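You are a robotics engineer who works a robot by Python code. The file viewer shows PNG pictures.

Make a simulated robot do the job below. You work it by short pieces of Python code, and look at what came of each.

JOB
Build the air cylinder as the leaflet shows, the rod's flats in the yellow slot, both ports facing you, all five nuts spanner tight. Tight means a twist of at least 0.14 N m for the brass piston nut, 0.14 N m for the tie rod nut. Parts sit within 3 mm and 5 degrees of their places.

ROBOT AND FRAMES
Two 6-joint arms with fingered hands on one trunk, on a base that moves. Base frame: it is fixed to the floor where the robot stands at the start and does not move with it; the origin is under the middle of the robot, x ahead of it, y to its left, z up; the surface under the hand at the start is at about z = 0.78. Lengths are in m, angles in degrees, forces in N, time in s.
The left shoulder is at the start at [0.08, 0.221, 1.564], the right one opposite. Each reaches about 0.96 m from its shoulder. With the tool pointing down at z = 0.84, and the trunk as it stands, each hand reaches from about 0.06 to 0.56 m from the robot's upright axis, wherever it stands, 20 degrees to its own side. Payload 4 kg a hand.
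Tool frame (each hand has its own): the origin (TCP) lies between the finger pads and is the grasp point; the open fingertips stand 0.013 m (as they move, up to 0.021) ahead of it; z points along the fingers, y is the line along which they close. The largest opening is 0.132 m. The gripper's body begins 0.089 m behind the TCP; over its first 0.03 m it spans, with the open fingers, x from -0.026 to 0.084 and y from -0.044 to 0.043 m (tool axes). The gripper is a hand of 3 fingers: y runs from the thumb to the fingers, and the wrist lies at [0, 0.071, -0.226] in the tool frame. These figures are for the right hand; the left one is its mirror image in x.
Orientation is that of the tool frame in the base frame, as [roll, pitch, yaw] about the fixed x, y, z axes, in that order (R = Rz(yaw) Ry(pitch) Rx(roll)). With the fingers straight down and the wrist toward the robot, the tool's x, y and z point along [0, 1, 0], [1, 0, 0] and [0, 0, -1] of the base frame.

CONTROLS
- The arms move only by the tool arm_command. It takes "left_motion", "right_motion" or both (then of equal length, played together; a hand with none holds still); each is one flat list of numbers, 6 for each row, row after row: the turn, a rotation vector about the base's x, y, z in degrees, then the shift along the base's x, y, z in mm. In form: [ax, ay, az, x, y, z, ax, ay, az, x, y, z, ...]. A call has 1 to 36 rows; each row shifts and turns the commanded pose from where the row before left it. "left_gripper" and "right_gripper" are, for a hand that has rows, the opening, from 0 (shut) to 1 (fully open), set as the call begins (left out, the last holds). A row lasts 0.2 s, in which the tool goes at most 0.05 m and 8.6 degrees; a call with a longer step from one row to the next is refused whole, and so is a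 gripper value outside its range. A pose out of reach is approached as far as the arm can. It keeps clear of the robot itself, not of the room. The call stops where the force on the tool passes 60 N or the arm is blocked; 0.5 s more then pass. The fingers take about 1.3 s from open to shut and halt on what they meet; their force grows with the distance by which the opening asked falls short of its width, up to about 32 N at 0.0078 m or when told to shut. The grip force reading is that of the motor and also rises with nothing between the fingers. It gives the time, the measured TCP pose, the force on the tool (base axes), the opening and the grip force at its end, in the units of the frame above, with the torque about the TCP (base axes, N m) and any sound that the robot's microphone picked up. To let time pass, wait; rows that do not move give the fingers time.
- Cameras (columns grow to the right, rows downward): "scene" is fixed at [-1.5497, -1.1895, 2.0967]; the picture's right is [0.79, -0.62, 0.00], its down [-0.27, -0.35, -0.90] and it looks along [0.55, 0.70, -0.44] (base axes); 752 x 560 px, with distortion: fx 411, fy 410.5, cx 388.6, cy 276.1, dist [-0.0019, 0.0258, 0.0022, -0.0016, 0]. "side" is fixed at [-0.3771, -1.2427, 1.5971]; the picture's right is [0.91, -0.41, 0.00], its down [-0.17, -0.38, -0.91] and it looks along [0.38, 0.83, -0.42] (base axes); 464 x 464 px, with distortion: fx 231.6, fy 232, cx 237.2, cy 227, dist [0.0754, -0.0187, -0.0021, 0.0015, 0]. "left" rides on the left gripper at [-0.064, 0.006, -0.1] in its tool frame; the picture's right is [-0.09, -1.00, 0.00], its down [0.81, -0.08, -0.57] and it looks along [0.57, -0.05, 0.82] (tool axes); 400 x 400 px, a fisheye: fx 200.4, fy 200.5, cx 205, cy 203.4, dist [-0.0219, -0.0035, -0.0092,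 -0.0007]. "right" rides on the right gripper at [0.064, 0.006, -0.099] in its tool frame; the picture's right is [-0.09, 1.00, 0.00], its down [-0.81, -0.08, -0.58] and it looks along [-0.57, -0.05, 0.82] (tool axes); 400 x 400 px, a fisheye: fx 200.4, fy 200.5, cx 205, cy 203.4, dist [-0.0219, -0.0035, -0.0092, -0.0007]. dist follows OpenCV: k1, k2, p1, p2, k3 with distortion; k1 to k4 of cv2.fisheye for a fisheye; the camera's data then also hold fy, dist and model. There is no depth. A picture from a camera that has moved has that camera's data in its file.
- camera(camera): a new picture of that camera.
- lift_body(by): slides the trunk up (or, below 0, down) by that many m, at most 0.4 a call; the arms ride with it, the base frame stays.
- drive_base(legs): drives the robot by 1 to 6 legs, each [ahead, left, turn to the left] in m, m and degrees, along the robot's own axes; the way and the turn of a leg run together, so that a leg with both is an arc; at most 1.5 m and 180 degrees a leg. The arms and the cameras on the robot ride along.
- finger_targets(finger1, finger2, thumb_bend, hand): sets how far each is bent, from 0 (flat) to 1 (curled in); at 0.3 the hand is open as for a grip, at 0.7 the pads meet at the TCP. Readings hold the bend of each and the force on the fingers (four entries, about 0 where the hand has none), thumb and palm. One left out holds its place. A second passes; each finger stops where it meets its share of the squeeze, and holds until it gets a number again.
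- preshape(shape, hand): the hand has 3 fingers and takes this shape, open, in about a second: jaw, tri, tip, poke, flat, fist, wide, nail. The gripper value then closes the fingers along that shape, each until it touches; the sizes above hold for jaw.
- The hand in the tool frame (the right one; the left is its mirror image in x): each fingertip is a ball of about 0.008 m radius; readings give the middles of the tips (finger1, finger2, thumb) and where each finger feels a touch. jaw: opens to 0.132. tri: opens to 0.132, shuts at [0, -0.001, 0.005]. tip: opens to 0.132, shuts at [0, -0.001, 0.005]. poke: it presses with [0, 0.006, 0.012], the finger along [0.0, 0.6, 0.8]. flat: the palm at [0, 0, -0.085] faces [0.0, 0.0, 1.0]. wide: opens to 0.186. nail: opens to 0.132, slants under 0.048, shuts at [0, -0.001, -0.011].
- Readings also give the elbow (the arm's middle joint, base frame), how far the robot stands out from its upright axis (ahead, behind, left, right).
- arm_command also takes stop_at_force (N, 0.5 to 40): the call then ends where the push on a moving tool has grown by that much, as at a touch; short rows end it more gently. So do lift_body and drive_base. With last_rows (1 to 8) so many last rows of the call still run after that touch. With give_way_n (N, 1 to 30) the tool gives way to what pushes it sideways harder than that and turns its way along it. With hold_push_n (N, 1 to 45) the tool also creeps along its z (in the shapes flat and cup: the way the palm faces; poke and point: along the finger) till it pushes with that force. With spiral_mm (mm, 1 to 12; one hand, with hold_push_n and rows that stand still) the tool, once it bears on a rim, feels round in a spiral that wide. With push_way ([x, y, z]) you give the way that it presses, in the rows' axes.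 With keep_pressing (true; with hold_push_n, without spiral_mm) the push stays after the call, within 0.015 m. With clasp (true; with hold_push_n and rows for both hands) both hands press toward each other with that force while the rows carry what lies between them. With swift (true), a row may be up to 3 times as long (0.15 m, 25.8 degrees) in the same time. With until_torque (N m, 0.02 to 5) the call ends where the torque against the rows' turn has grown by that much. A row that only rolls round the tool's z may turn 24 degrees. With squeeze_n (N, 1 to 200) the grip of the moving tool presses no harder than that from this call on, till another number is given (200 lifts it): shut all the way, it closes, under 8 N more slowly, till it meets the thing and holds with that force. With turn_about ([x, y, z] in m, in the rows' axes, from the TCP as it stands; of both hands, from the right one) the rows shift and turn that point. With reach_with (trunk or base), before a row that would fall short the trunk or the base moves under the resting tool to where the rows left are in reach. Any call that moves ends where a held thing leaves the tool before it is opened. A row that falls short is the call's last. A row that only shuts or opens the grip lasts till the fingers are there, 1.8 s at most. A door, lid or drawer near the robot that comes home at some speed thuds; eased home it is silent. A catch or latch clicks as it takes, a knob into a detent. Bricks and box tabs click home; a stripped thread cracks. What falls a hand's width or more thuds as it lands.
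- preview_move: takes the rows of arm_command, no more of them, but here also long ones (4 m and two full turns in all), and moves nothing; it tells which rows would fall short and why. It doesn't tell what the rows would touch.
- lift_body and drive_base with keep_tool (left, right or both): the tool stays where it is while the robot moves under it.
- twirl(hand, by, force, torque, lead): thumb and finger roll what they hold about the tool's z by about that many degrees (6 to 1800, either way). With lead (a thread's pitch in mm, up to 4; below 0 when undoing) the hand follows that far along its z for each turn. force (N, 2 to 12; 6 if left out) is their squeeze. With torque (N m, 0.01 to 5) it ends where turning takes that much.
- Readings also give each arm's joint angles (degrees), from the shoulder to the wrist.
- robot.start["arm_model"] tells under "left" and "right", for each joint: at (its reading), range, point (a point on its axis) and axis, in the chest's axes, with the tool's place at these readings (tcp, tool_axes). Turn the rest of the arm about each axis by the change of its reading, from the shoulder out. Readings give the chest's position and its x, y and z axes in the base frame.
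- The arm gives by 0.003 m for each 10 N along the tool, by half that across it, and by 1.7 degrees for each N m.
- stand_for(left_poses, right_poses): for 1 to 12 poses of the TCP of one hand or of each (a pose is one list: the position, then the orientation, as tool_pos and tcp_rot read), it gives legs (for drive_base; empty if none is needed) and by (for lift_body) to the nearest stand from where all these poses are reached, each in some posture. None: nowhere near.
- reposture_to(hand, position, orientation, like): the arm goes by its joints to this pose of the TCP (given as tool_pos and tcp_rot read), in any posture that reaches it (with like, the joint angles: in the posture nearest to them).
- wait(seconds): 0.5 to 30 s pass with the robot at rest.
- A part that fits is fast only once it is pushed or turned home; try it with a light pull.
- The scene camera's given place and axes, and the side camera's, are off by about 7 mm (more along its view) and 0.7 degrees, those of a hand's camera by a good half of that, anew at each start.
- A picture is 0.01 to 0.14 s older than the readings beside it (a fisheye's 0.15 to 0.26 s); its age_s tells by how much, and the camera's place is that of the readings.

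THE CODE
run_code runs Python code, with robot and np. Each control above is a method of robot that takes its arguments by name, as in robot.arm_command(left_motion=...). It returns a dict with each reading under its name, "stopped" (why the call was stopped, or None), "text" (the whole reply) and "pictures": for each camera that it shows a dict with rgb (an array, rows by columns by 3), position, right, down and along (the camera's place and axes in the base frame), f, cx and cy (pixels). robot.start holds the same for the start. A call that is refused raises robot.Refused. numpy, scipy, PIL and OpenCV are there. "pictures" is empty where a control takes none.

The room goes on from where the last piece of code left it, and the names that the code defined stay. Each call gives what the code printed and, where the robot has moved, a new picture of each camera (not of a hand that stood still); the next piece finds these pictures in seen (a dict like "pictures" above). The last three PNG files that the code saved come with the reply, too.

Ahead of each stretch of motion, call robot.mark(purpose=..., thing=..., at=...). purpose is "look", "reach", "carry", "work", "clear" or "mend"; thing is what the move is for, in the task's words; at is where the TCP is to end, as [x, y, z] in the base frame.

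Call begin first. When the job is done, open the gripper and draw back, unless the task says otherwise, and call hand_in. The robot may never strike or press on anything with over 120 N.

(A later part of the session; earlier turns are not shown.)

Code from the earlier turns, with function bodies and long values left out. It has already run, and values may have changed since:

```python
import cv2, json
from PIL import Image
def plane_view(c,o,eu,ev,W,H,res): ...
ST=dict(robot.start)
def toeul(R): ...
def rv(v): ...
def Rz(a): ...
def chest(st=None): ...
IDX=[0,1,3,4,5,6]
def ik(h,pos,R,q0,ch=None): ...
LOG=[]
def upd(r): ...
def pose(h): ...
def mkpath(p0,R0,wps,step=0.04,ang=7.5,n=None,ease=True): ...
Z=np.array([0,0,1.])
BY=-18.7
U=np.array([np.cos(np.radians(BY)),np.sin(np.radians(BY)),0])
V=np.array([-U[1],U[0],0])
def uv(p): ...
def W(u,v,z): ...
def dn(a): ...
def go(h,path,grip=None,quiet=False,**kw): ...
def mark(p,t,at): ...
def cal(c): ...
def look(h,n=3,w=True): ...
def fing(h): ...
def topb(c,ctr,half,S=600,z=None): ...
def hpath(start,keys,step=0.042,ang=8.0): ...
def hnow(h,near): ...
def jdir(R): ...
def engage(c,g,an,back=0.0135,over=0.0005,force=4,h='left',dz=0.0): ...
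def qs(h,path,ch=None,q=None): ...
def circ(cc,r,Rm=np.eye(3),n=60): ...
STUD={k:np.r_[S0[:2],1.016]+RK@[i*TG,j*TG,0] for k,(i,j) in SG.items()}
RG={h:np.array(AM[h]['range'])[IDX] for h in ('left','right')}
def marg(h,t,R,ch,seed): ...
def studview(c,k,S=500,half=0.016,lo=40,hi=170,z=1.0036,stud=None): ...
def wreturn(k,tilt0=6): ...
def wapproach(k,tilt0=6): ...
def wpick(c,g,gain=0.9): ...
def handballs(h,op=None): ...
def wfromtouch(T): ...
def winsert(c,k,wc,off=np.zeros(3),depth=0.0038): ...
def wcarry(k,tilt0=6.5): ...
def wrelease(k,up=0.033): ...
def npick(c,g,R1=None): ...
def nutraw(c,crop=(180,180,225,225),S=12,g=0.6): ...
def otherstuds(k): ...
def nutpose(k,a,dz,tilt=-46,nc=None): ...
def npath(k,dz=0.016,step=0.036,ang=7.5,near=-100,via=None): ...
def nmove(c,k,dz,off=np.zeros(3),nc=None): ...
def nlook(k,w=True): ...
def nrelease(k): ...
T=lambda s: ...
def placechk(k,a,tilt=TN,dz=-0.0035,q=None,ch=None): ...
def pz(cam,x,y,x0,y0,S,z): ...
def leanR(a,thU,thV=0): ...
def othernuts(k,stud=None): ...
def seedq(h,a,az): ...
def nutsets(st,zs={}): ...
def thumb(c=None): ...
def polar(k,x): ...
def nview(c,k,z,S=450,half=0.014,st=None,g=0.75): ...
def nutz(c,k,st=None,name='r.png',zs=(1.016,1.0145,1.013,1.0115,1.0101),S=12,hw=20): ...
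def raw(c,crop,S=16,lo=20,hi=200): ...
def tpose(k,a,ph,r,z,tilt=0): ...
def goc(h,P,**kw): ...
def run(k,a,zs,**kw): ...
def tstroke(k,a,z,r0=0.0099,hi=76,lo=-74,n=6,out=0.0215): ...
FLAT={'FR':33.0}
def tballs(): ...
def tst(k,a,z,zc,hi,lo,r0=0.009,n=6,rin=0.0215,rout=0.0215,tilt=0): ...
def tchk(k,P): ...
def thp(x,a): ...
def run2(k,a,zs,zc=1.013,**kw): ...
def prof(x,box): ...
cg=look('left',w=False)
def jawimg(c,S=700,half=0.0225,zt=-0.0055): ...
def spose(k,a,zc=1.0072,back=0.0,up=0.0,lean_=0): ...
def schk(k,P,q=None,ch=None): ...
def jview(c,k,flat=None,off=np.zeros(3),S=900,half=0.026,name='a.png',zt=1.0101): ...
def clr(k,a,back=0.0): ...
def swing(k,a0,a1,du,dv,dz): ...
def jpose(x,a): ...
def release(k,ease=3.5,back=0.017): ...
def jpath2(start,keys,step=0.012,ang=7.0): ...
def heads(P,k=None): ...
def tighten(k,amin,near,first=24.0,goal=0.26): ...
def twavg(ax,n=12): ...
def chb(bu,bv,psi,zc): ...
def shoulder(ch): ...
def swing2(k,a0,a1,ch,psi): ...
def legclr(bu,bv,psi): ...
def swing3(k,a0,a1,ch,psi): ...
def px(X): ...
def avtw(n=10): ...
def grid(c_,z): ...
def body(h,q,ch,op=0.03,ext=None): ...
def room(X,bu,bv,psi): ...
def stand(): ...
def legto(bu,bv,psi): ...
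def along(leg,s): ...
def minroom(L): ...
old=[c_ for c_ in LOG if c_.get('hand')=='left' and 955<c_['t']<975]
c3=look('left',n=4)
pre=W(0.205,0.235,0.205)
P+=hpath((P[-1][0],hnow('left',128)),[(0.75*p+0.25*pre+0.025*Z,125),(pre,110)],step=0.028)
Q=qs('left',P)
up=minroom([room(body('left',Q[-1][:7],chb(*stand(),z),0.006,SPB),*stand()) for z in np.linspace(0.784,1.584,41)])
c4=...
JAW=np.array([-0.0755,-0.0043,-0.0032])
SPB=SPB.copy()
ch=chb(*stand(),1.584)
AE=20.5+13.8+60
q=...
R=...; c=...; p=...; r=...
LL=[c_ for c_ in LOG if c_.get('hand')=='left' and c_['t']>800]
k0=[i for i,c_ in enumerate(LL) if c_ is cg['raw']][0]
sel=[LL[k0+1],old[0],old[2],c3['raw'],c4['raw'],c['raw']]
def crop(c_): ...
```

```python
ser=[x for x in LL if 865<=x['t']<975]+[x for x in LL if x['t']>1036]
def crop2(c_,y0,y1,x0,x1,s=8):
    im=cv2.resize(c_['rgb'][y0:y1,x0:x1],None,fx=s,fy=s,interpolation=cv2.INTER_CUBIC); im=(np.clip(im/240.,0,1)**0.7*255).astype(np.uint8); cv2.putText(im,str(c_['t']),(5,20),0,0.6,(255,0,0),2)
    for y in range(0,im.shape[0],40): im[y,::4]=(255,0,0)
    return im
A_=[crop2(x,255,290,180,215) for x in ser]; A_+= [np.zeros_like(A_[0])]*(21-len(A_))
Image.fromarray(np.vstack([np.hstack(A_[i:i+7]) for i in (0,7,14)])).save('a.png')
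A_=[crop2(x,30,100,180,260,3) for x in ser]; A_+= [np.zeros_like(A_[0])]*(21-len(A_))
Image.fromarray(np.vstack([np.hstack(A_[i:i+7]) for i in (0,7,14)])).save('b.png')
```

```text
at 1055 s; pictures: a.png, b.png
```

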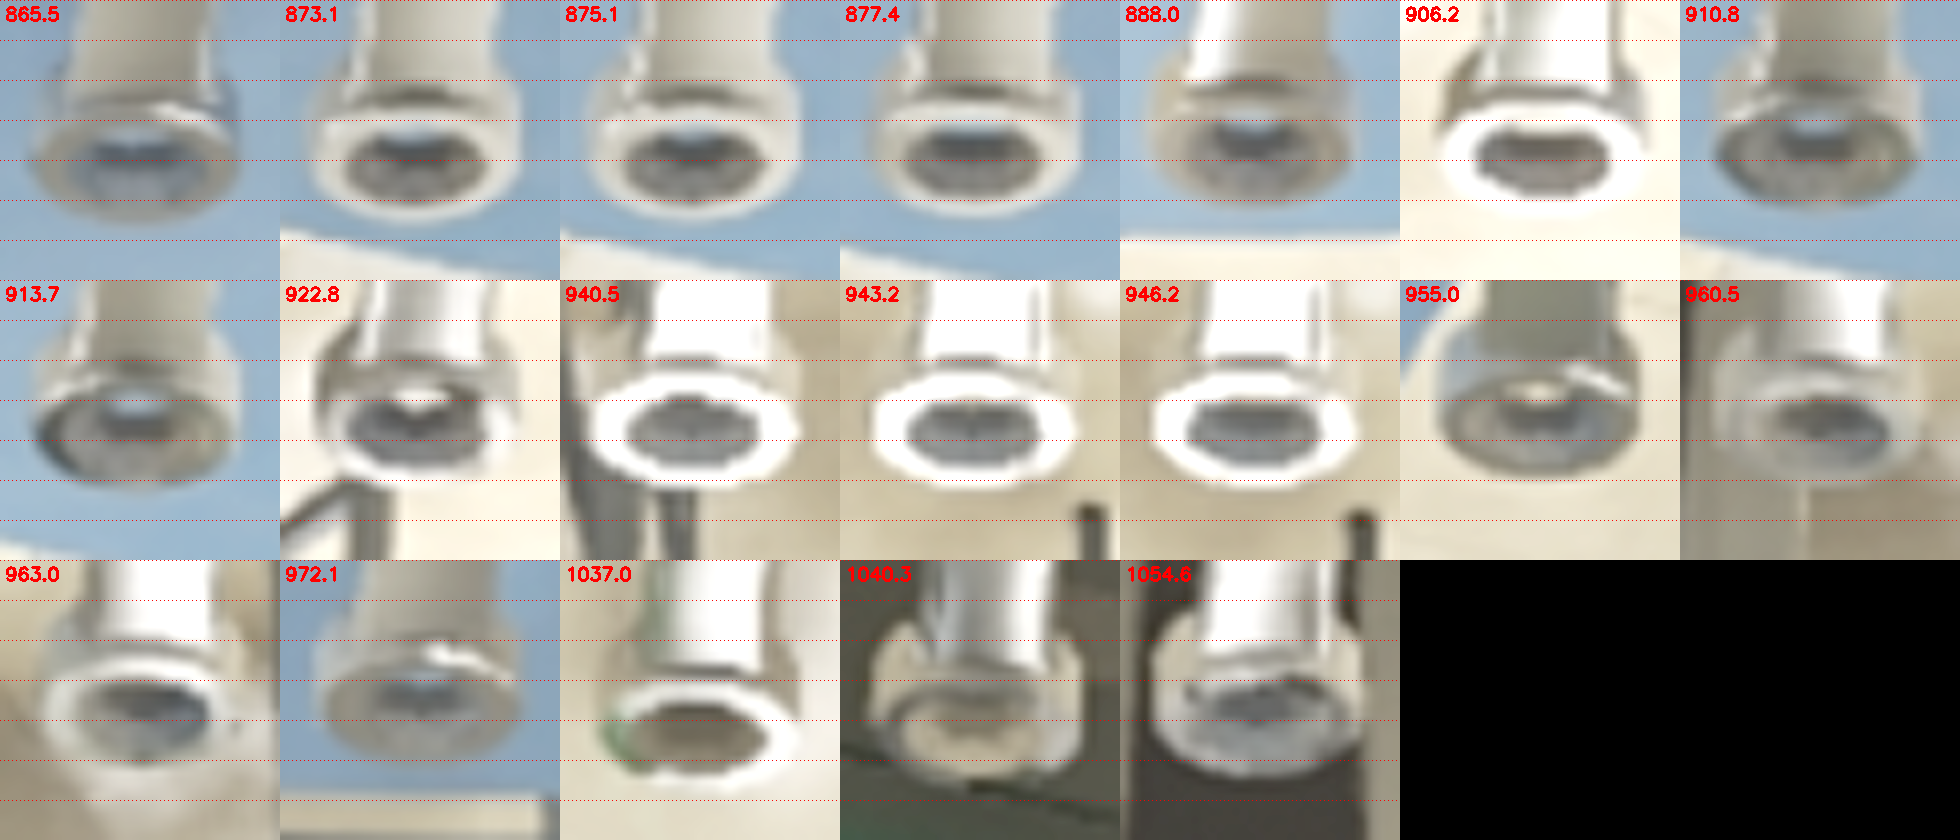

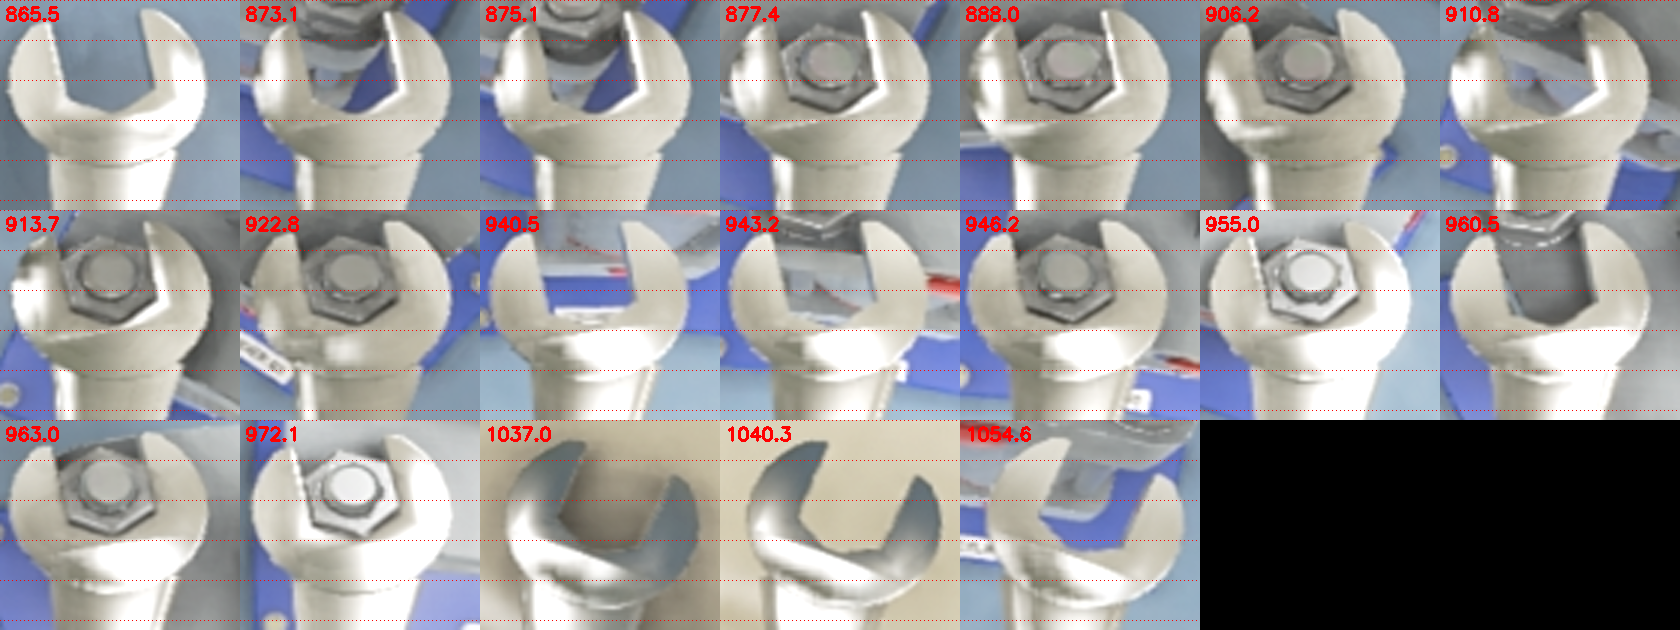

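```python
ctr=W(0.475,0.192,1.0101); S=1200; im,res=topb(c,ctr,0.045,S); im=(np.clip(im/230.,0,1)**0.7*255).astype(np.uint8)
def pxx(X):
    v=X-c['position']; Y=c['position']+v*((1.0101-c['position'][2])/v[:,2])[:,None]-ctr; return np.round(8*np.c_[S/2-Y@V/res,S/2-Y@U/res]).astype(np.int32)
for k in ('NL','NR'):
    o=np.r_[STUD[k][:2],1.0101]+W(-0.0007,-0.0002,0); th=np.radians(FLAT[k]+30+60*np.arange(7))
    for X,col in ((o+0.0075*(np.cos(th)[:,None]*U+np.sin(th)[:,None]*V),(0,255,0)),(circ(o+0.0059*Z,0.003,n=24),(255,0,255))): cv2.polylines(im,[pxx(X)],True,col,1,cv2.LINE_AA,3)
Image.fromarray(im[300:850]).save('a.png'); print(1/res/1000,c['position'][2],c['toolb'][0][2],pose('left')[0][2],toeul(c['toolb'][1]))
```

```text
13.333333333333334 1.108688071044692 1.007306883925306 1.0068 [-179.6453    0.3358  165.548 ]
at 1055 s; pictures: a.png
```

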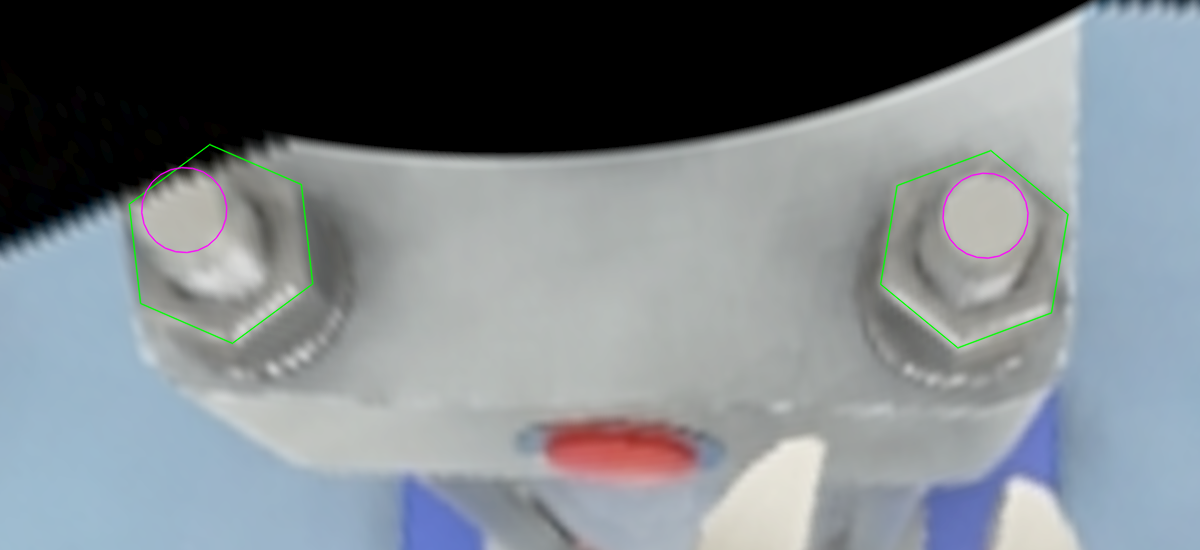

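```python
mark('work','near-right tie rod nut',spose('NR',AE)[0])
r=engage(c,STUD['NR']+W(-0.0007,-0.0002,0),FLAT['NR']+BY,back=0.0146,over=0.0003,dz=1.0072-(c['toolb'][0]+c['toolb'][1]@JAW)[2],force=6); fing('left')
c=look('left',n=3,w=False); jview(c,'NR',S=750)
```

```text
turn 0.1 move [ 0.0268 -0.0064 -0.0038]
t=1056.9 stopped=stopped in row 9 (left hand): the force on the tool changed by as much as was asked; the commanded pose now lies on the row's line, as far along as the tool got
 left pos=[0.4249, 0.0303, 1.0018] rot=[-179.7, 0.4, 165.7] F=[-0.3, 0.6, -0.8] M=[-0.03, 0.01, 0.03] open=0.0046 grip=14.2 q=[-8.2, 22.4, 0.0, 70.2, 39.4, -83.4, 101.0]
['clock: 1056.9', "left joints allow a turn about the tool's z of: [80.0, -60.0]", "stopped in row 9 (left hand): the force on the tool changed by as much as was asked; the commanded pose now lies on the row's line, as far along as the tool got"]
 tips [[-0.0121, 0.0109, -0.0095], [0.0119, 0.0106, -0.0103], [0.0006, -0.0107, -0.0133]] ff [3.7, 8.3, 0.1, 0.0, 11.7, 0.0] bend [0.73, 0.73, 0.56] {'left_touch': [[-0.0163, 0.0052, -0.0027], [0.0077, 0.0049, -0.0032], [0.0037, -0.008, -0.0031]], 'the left tool went since the first touch': [-0.0005, 0.0017, -0.0056]}
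nut from jaw: along 13.2, across -0.5, jaw z 1.0056, heading -9.4
at 1057 s; pictures: scene, left, side, a.png
```

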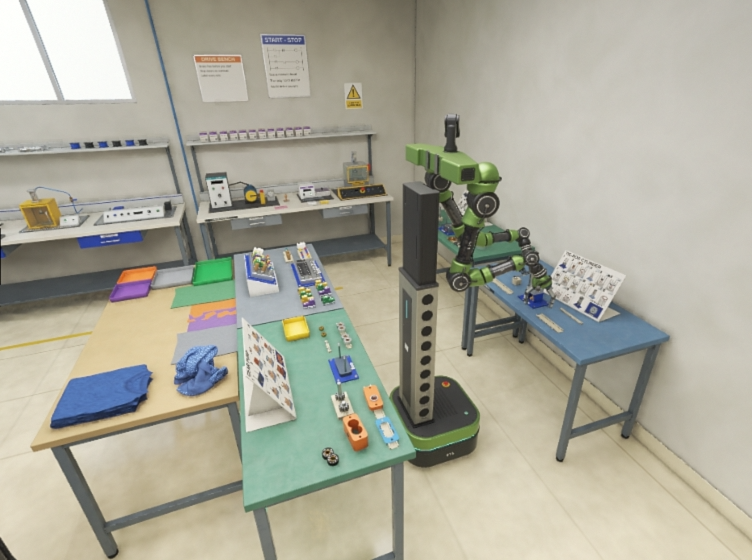

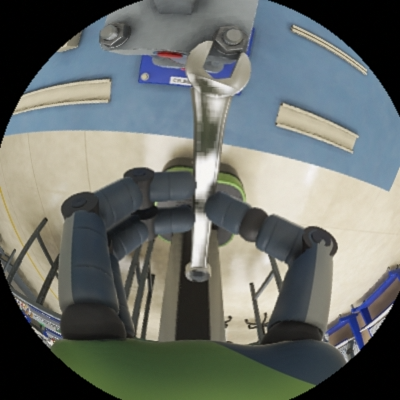

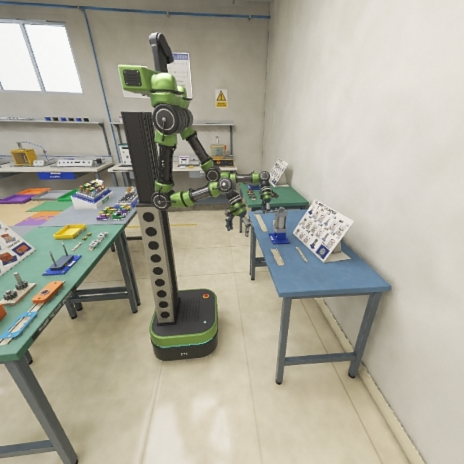

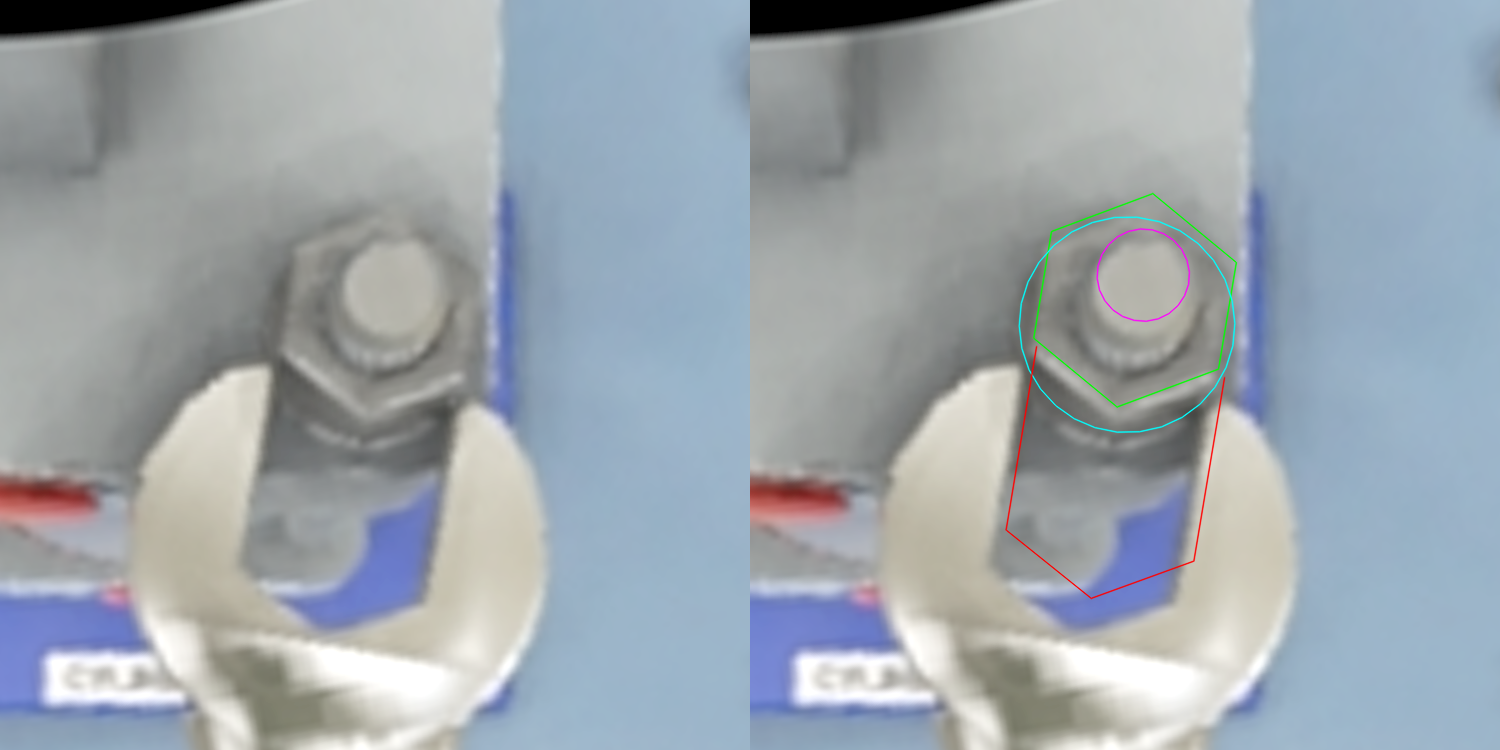

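```python
JAW=np.array([-0.0728,-0.0029,-0.0032]); gN=STUD['NR']+W(-0.00055,0.00007,0)
pb,Rb=c['toolb']; p,R=pose('left'); j=jdir(Rb); j[2]=0; d=gN-(pb+Rb@JAW); d[2]=0.0021; print(uv(d-0.0158*j))
mark('mend','near-right tie rod nut',p+d-0.0158*j)
r=go('left',mkpath(p,R,[(p+d-0.0158*j,R,0.002)])); 
c=look('left',n=3); fing('left'); jview(c,'NR',S=750)
```

```text
[-0.0003 -0.0002  0.0021]
t=1058.4 stopped=None
 left pos=[0.4207, 0.0328, 1.0045] rot=[-179.7, 0.4, 165.6] F=[0.4, -0.8, -0.3] M=[0.04, -0.01, 0.02] open=0.0046 grip=14.1 q=[-8.2, 22.0, 0.0, 71.0, 39.3, -83.9, 101.3]
 tips [[-0.0121, 0.0109, -0.0095], [0.0119, 0.0106, -0.0103], [0.0006, -0.0107, -0.0133]] ff [3.5, 8.2, 0.0, 0.1, 11.9, 0.0] bend [0.73, 0.73, 0.56] {'left_touch': [[-0.0155, 0.0062, -0.0028], [0.0072, 0.0044, -0.0036], [0.0037, -0.0083, -0.0033]], 'the left tool went since the first touch': [-0.0005, 0.0017, -0.0056]}
nut from jaw: along 19.6, across 0.2, jaw z 1.0083, heading -9.5
at 1059 s; pictures: scene, side, a.png
```

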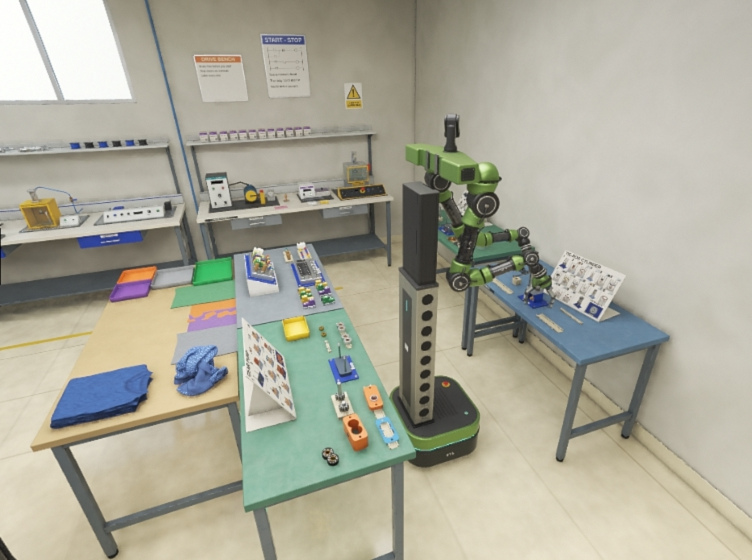

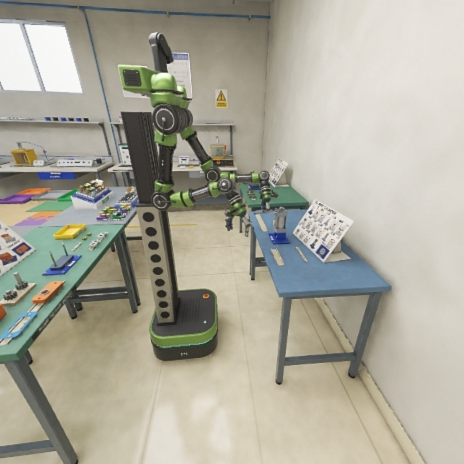

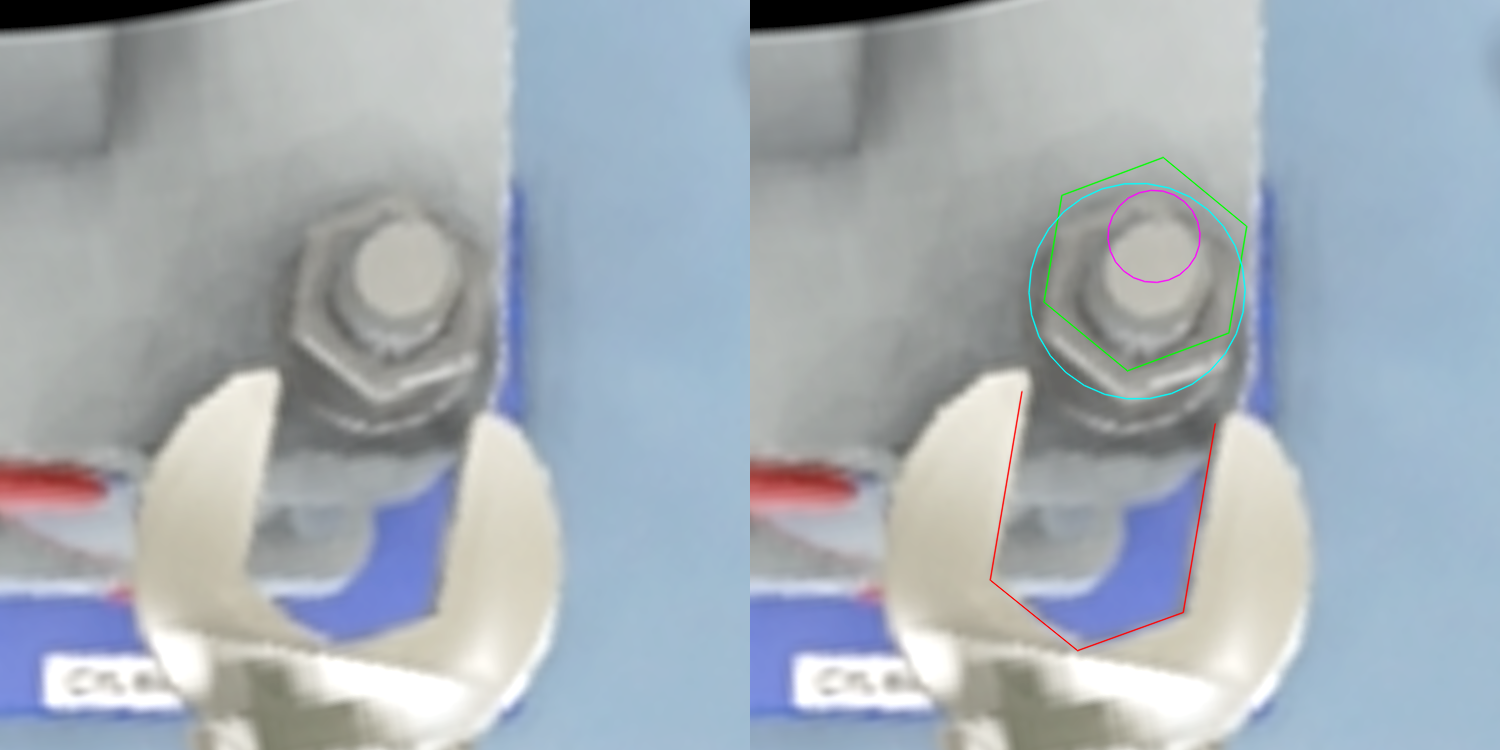

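```python
JAW=np.array([-0.0731,-0.0032,-0.0032]); JA=-15.2
mark('work','near-right tie rod nut',spose('NR',95.7)[0])
r=engage(c,STUD['NR']+W(-0.002,0.00005,0),FLAT['NR']+BY,back=0.0158,over=0.0,dz=0.0,force=3.5); fing('left')
c=look('left',n=3); jview(c,'NR',S=750)
```

```text
turn 1.4 move [ 0.017 -0.005  0.   ]
t=1060.3 stopped=stopped in row 4 (left hand): the force on the tool changed by as much as was asked; the commanded pose now lies on the row's line, as far along as the tool got
 left pos=[0.424, 0.0264, 1.005] rot=[-179.7, 0.3, 166.9] F=[-0.6, 1.0, -0.4] M=[-0.01, 0.01, 0.04] open=0.0046 grip=14.2 q=[-8.5, 22.4, 0.0, 70.4, 39.1, -82.6, 102.6]
['clock: 1060.3', "left joints allow a turn about the tool's z of: [80.0, -60.0]", "stopped in row 4 (left hand): the force on the tool changed by as much as was asked; the commanded pose now lies on the row's line, as far along as the tool got"]
 tips [[-0.0121, 0.0109, -0.0095], [0.0119, 0.0106, -0.0103], [0.0006, -0.0107, -0.0133]] ff [4.2, 8.0, 0.0, 0.0, 11.7, 0.0] bend [0.73, 0.73, 0.56] {'left_touch': [[-0.0163, 0.0066, -0.0033], [0.0069, 0.0045, -0.0029], [0.0045, -0.0078, -0.0039]], 'the left tool went since the first touch': [-0.0005, 0.0017, -0.0056]}
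nut from jaw: along 15.7, across -1.5, jaw z 1.0093, heading -9.6
at 1061 s; pictures: scene, left, side, a.png
```

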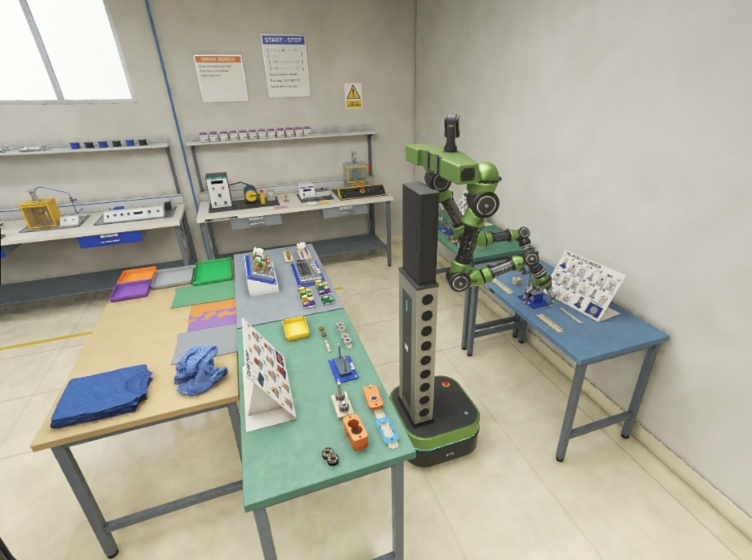

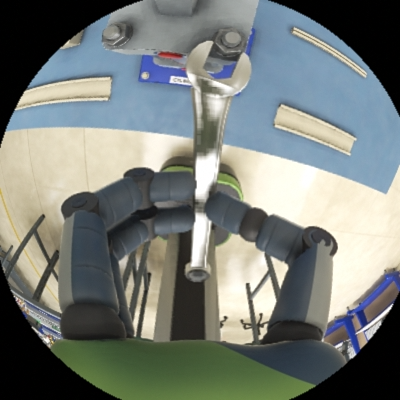

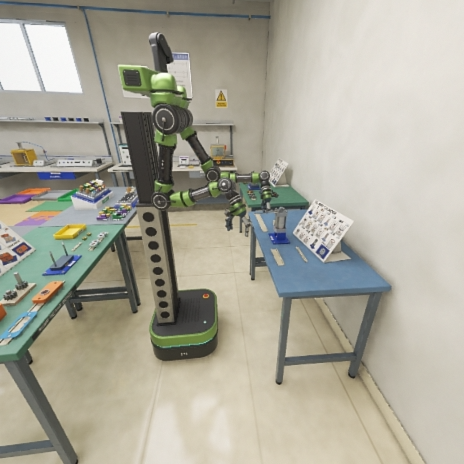

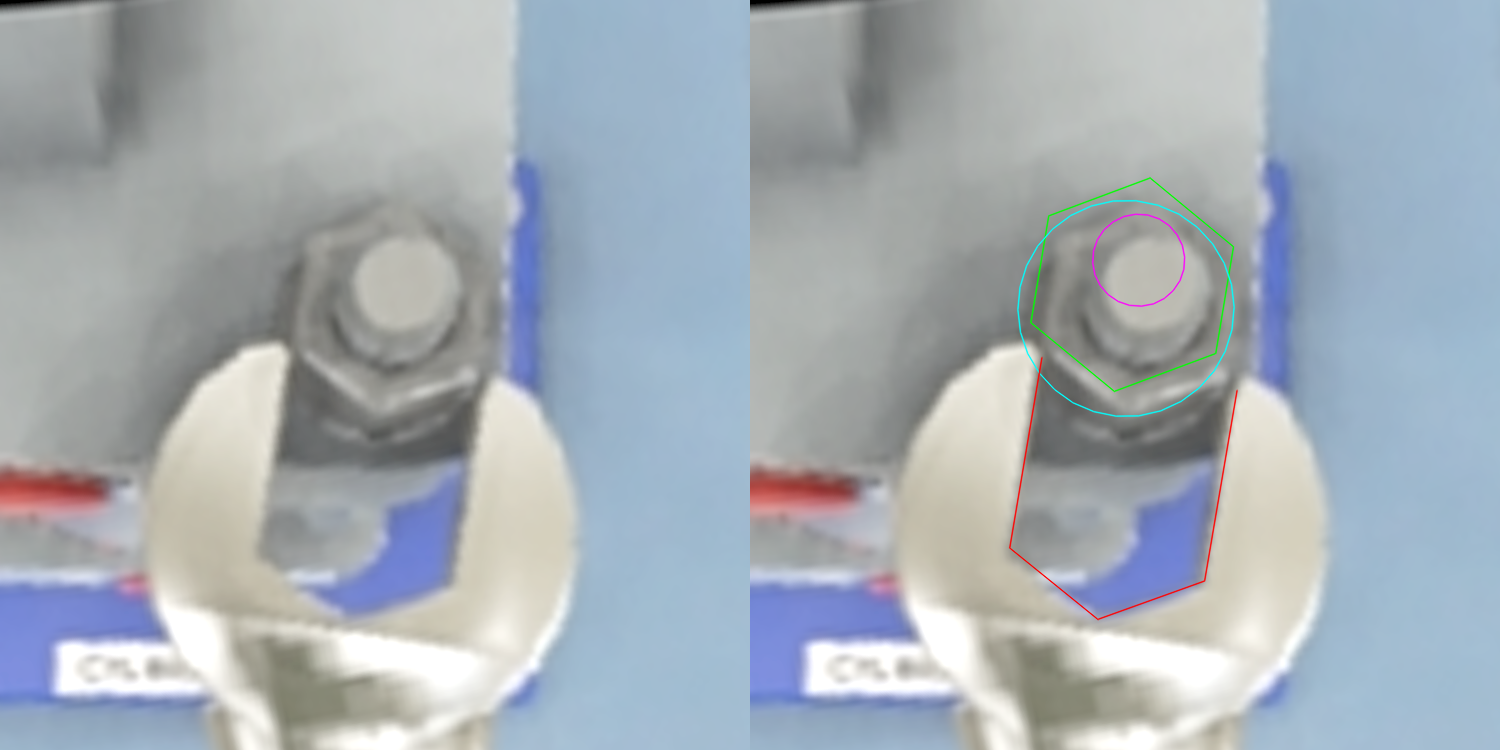

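```python
c=look('left',n=10,w=False); pb,Rb=c['toolb']; j=jdir(Rb); j[2]=0; j/=np.linalg.norm(j); n=np.cross(Z,j); jw=pb+Rb@JAW
def axview(c,name='a.png',ahead=0.009,half=0.014,S=1000,z=1.0101):
    pb,Rb=c['toolb']; j=jdir(Rb); j[2]=0; j/=np.linalg.norm(j); n=np.cross(Z,j); o=pb+Rb@JAW+ahead*j; o[2]=z; res=2*half/S
    im=plane_view(c,o+half*j+half*n,-n,-j,S,S,res).astype(np.float32); im=(np.clip((im-50)/190.,0,1)*255).astype(np.uint8)
    for s in(-0.0065,0,0.0065): im[::6,int(S/2+s/res)]=(255,0,0)
    Image.fromarray(im).save(name); print('px/mm',1/res/1000)
axview(c); print(ST['clock'])
```

```text
px/mm 35.714285714285715
1060.8
at 1061 s; pictures: a.png
```

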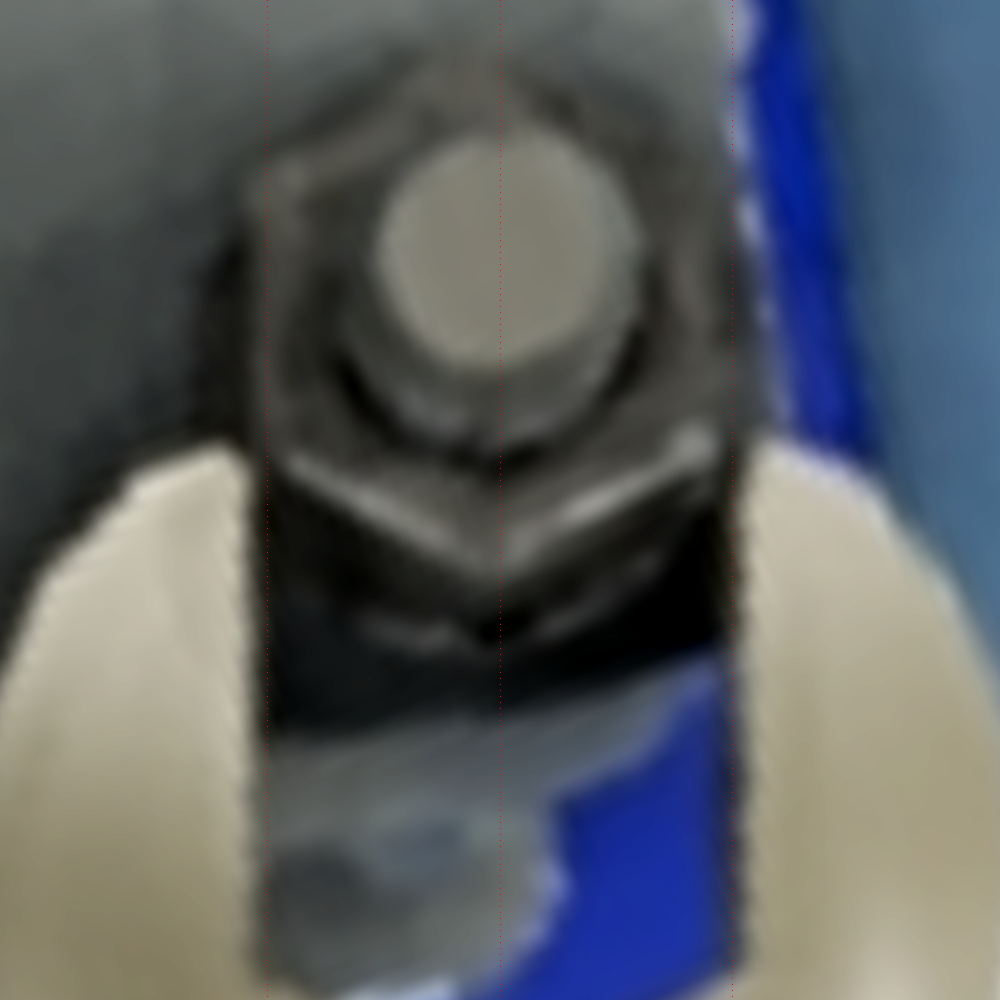

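```python
p,R=pose('left'); m0=p+R@JAW+0.0105*j; R1=Rz(1.8)@R; j1=Rz(2.3)@j; p1=m0+Rz(1.8)@(p-m0)+0.00045*n
P=[(p1-0.0003*j1,R1),(p1+0.0004*j1,R1)]+[(p1+s*j1-0.00012*n*(s>4)-0.0008*Z*min(s/5,1),R1) for s in (0.0014,0.0028,0.0046,0.0066,0.0086,0.0106,0.0126,0.0142)]
mark('work','near-right tie rod nut',P[-1][0])
r=go('left',P,stop_at_force=5); fing('left')
c=look('left',n=4); jview(c,'NR',S=750)
```

```text
t=1064.0 stopped=None
 left pos=[0.4344, 0.0186, 1.0047] rot=[-179.7, 0.1, 168.5] F=[-2.7, 2.2, -1.0] M=[0.01, 0.0, 0.07] open=0.0045 grip=13.9 q=[-8.7, 24.8, 0.0, 66.9, 38.9, -80.7, 103.5]
 tips [[-0.0121, 0.0109, -0.0095], [0.0119, 0.0106, -0.0103], [0.0006, -0.0107, -0.0133]] ff [4.2, 8.4, 0.0, 0.0, 11.6, 0.1] bend [0.73, 0.73, 0.57] {'left_touch': [[-0.0161, 0.0058, -0.0023], [0.0068, 0.0056, -0.0024], [0.0035, -0.0089, -0.0035]], 'the left tool went since the first touch': [-0.0005, 0.0017, -0.0056]}
nut from jaw: along 1.9, across -1.7, jaw z 1.0086, heading -7.9
at 1064 s; pictures: scene, left, side, a.png
```

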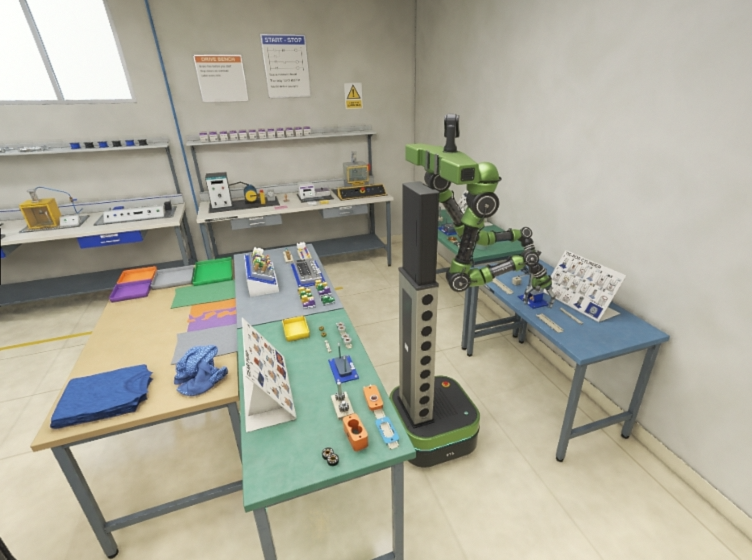

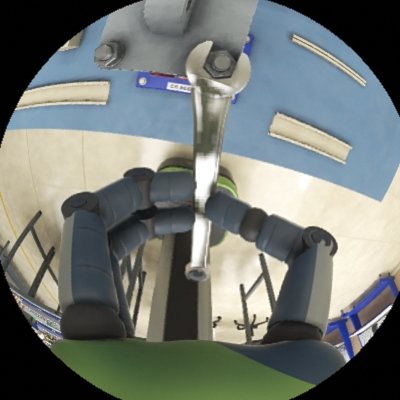

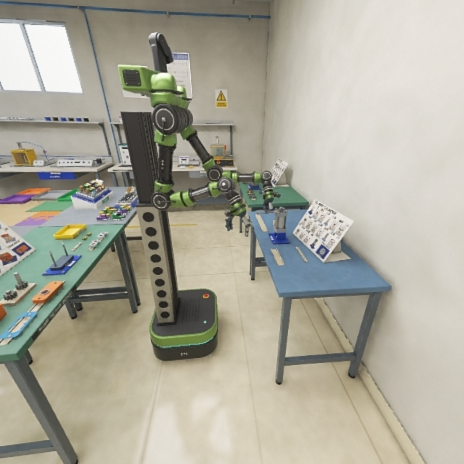

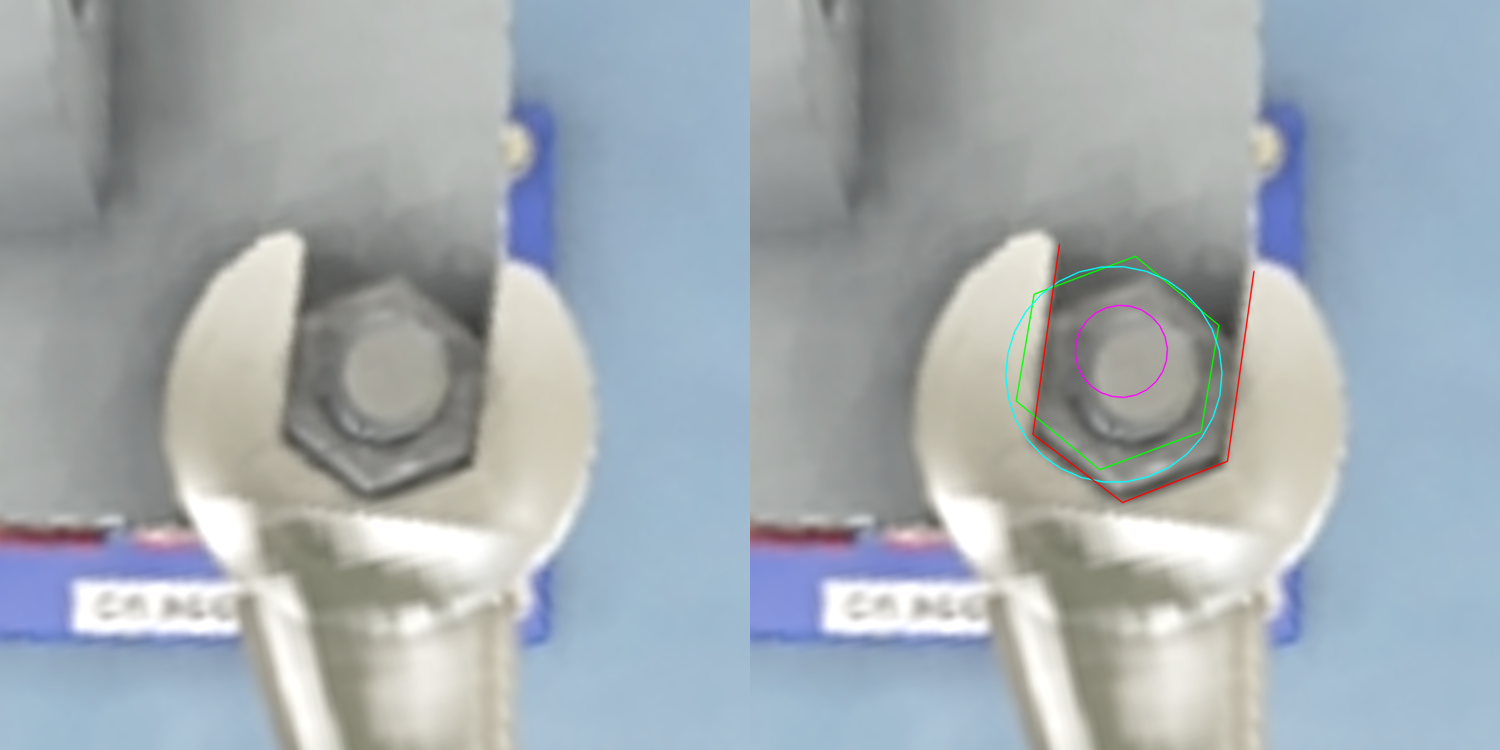

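```python
mark('work','near-right tie rod nut',spose('NR',70)[0])
ax,log=tighten('NR',60,90,first=14,goal=0.245); fing('left'); print(ST['left_opening'],ST['clock'])
c=look('left',n=4,w=False); jview(c,'NR',flat=hnow('left',75)-15,S=750)
Image.fromarray(np.hstack([crop2(x,255,290,180,215) for x in LOG[-7:]])).save('b.png')
```

```text
turned 14.0 twist 0.579 F [-4.4 -5.4 -0.6] M [-0.02, -0.01, 0.15] ff [ 4.3  5.4 15.4] a 83.5
 tips [[-0.0117, 0.0104, -0.0109], [0.0123, 0.0081, -0.0103], [0.0001, -0.0116, -0.0117]] ff [4.3, 5.4, 0.1, 0.1, 15.4, 0.0] bend [0.73, 0.74, 0.56] {'left_touch': [[-0.0161, 0.0058, -0.0037], [0.0074, 0.0045, -0.0026], [0.0052, -0.0083, -0.002]], 'the left tool went since the first touch': [-0.0005, 0.0017, -0.0056]}
0.005 1066.2
nut from jaw: along -0.1, across -3.5, jaw z 1.0091, heading -21.7
at 1066 s; pictures: scene, left, side, a.png, b.png
```

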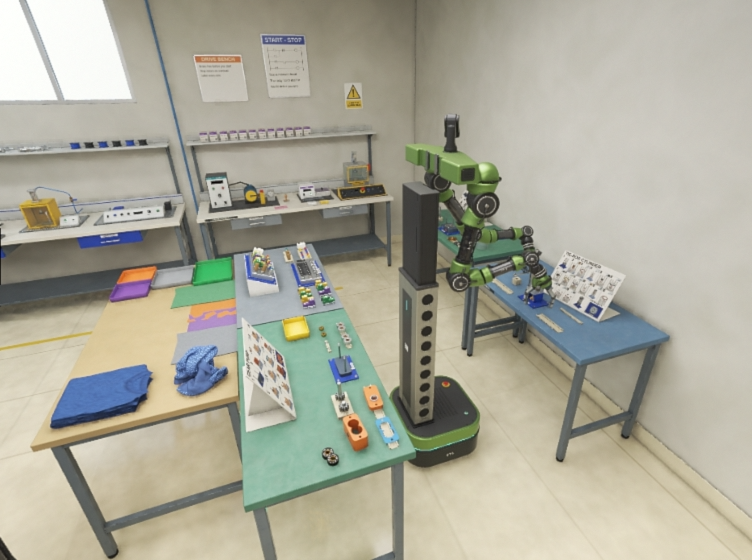

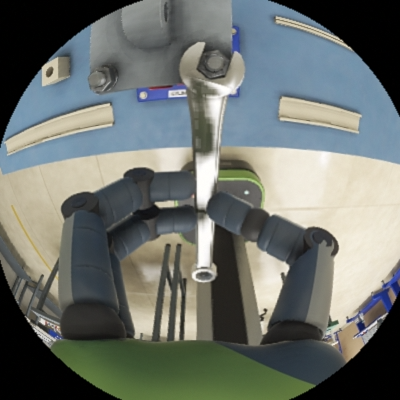

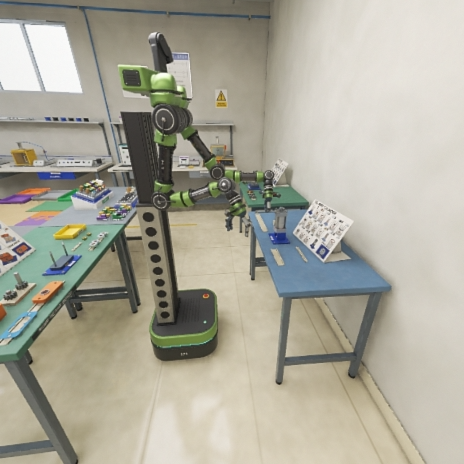

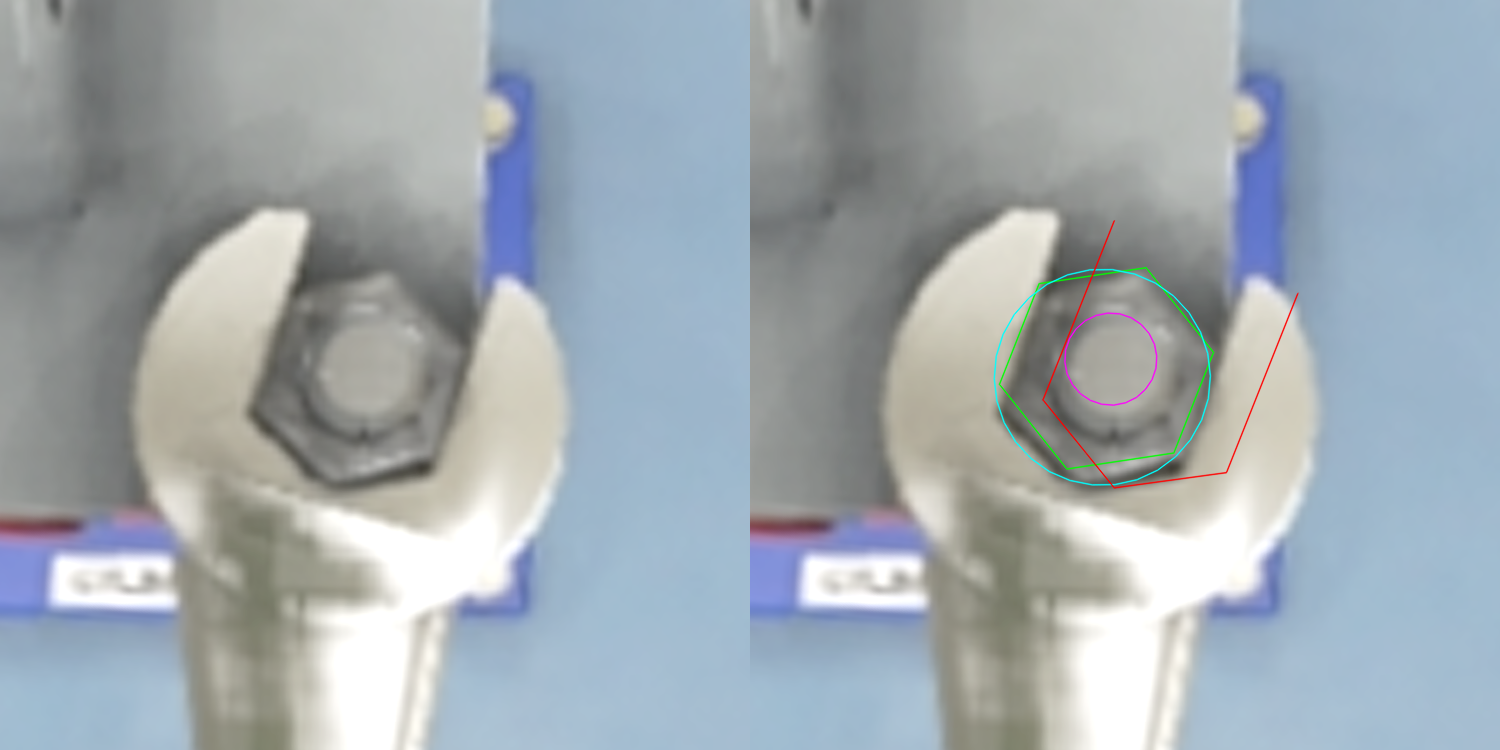

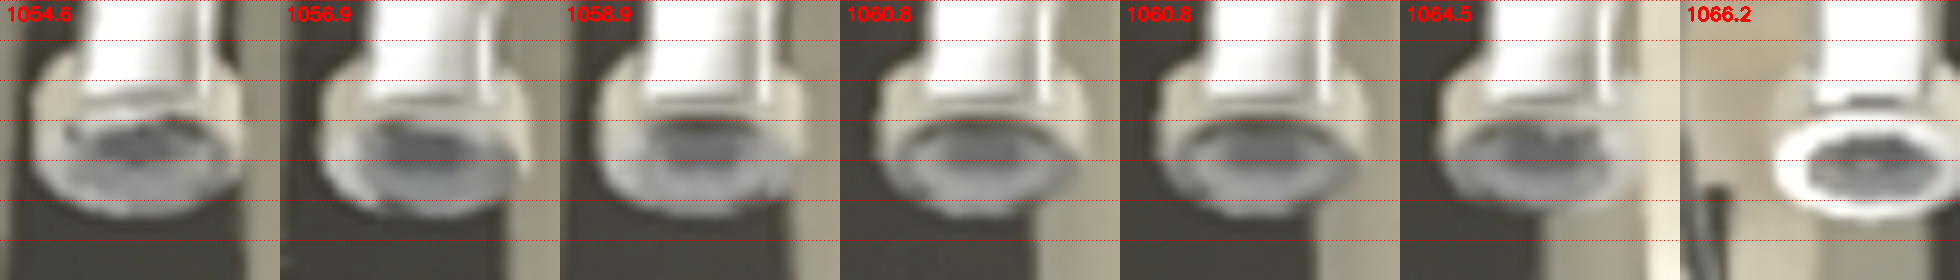

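```python
FLAT['NR']=15.5
HX=np.array([0.040,-0.0005,-0.003]); FL_=rv([180,0,0])
def rpose(pL,RL,back=0.0,depth=0.003):
    RR=RL@FL_; return pL+RL@HX-RR@[0,0,depth+back],RR
ch=chest(); qL0=np.array(ST['left_joint angles']); qR0=np.array(ST['right_joint angles']); st=stand()
def mg(h,q): return float(np.minimum(q[IDX]-RG[h][:,0],RG[h][:,1]-q[IDX]).min())
def armgap(XL,XR,far=None):
    D=np.linalg.norm(XL[:,None,:3]-XR[None,:,:3],axis=2)-XL[:,3,None]-XR[None,:,3]
    if far is not None: D=D+1.0*((np.linalg.norm(XL[:,:3]-far,axis=1)<0.1)[:,None]&(np.linalg.norm(XR[:,:3]-far,axis=1)<0.1)[None,:])
    return float(D.min())
import time; t0=time.time(); res=[]
for u,v,z in [(0.33,0.02,1.08),(0.44,-0.02,1.12),(0.44,0.08,1.2)]:
  for a in (30,60,90,120,150,180):
    for ax_,tl in [((1,0,0),-90),((1,0,0),-60),((1,0,0),-30),((1,0,0),0),((0,1,0),-60),((0,1,0),-90),((0,1,0),60),((0,1,0),90)]:
        RL=dn(a)@rv(np.array(ax_)*tl); pL=W(u,v,z)
        if RL[:,2]@V>0.3: continue
        mL,qL=marg('left',pL,RL,ch,qL0)
        if mL<8: continue
        pR,RR=rpose(pL,RL); best=None
        for sd_ in ([10,0,0,100,-60,-80,-100],[10,0,0,100,60,80,0],[10,0,0,100,60,-80,-60],[10,0,0,100,-60,80,90]):
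            q,e=ik('right',pR,RR,sd_,ch)
            if e<1 and mg('right',q)>8:
                XL=body('left',qL,ch,0.006); XR=body('right',q,ch,0.05); rm=min(min(room(XL,*st).values()),min(room(XR,*st).values()))
                res.append(((u,v,z),a,ax_,tl,mL,np.round(qL).astype(int).tolist(),round(mg('right',q)),np.round(q).astype(int).tolist(),round(armgap(XL,XR,pL),3),rm))
print(time.time()-t0)
seen_=set()
for x in res:
    if str(x) not in seen_ and x[-1]>0.0 and x[-2]>0.02: seen_.add(str(x)); print(x)
```

```text
23.37873673439026
at 1066 s; pictures: none, as the robot has not moved
```

```python
print(len(res))
seen_=set()
for x in res:
    if str(x) not in seen_: seen_.add(str(x)); print(x)
```

```text
0
at 1066 s; pictures: none, as the robot has not moved
```

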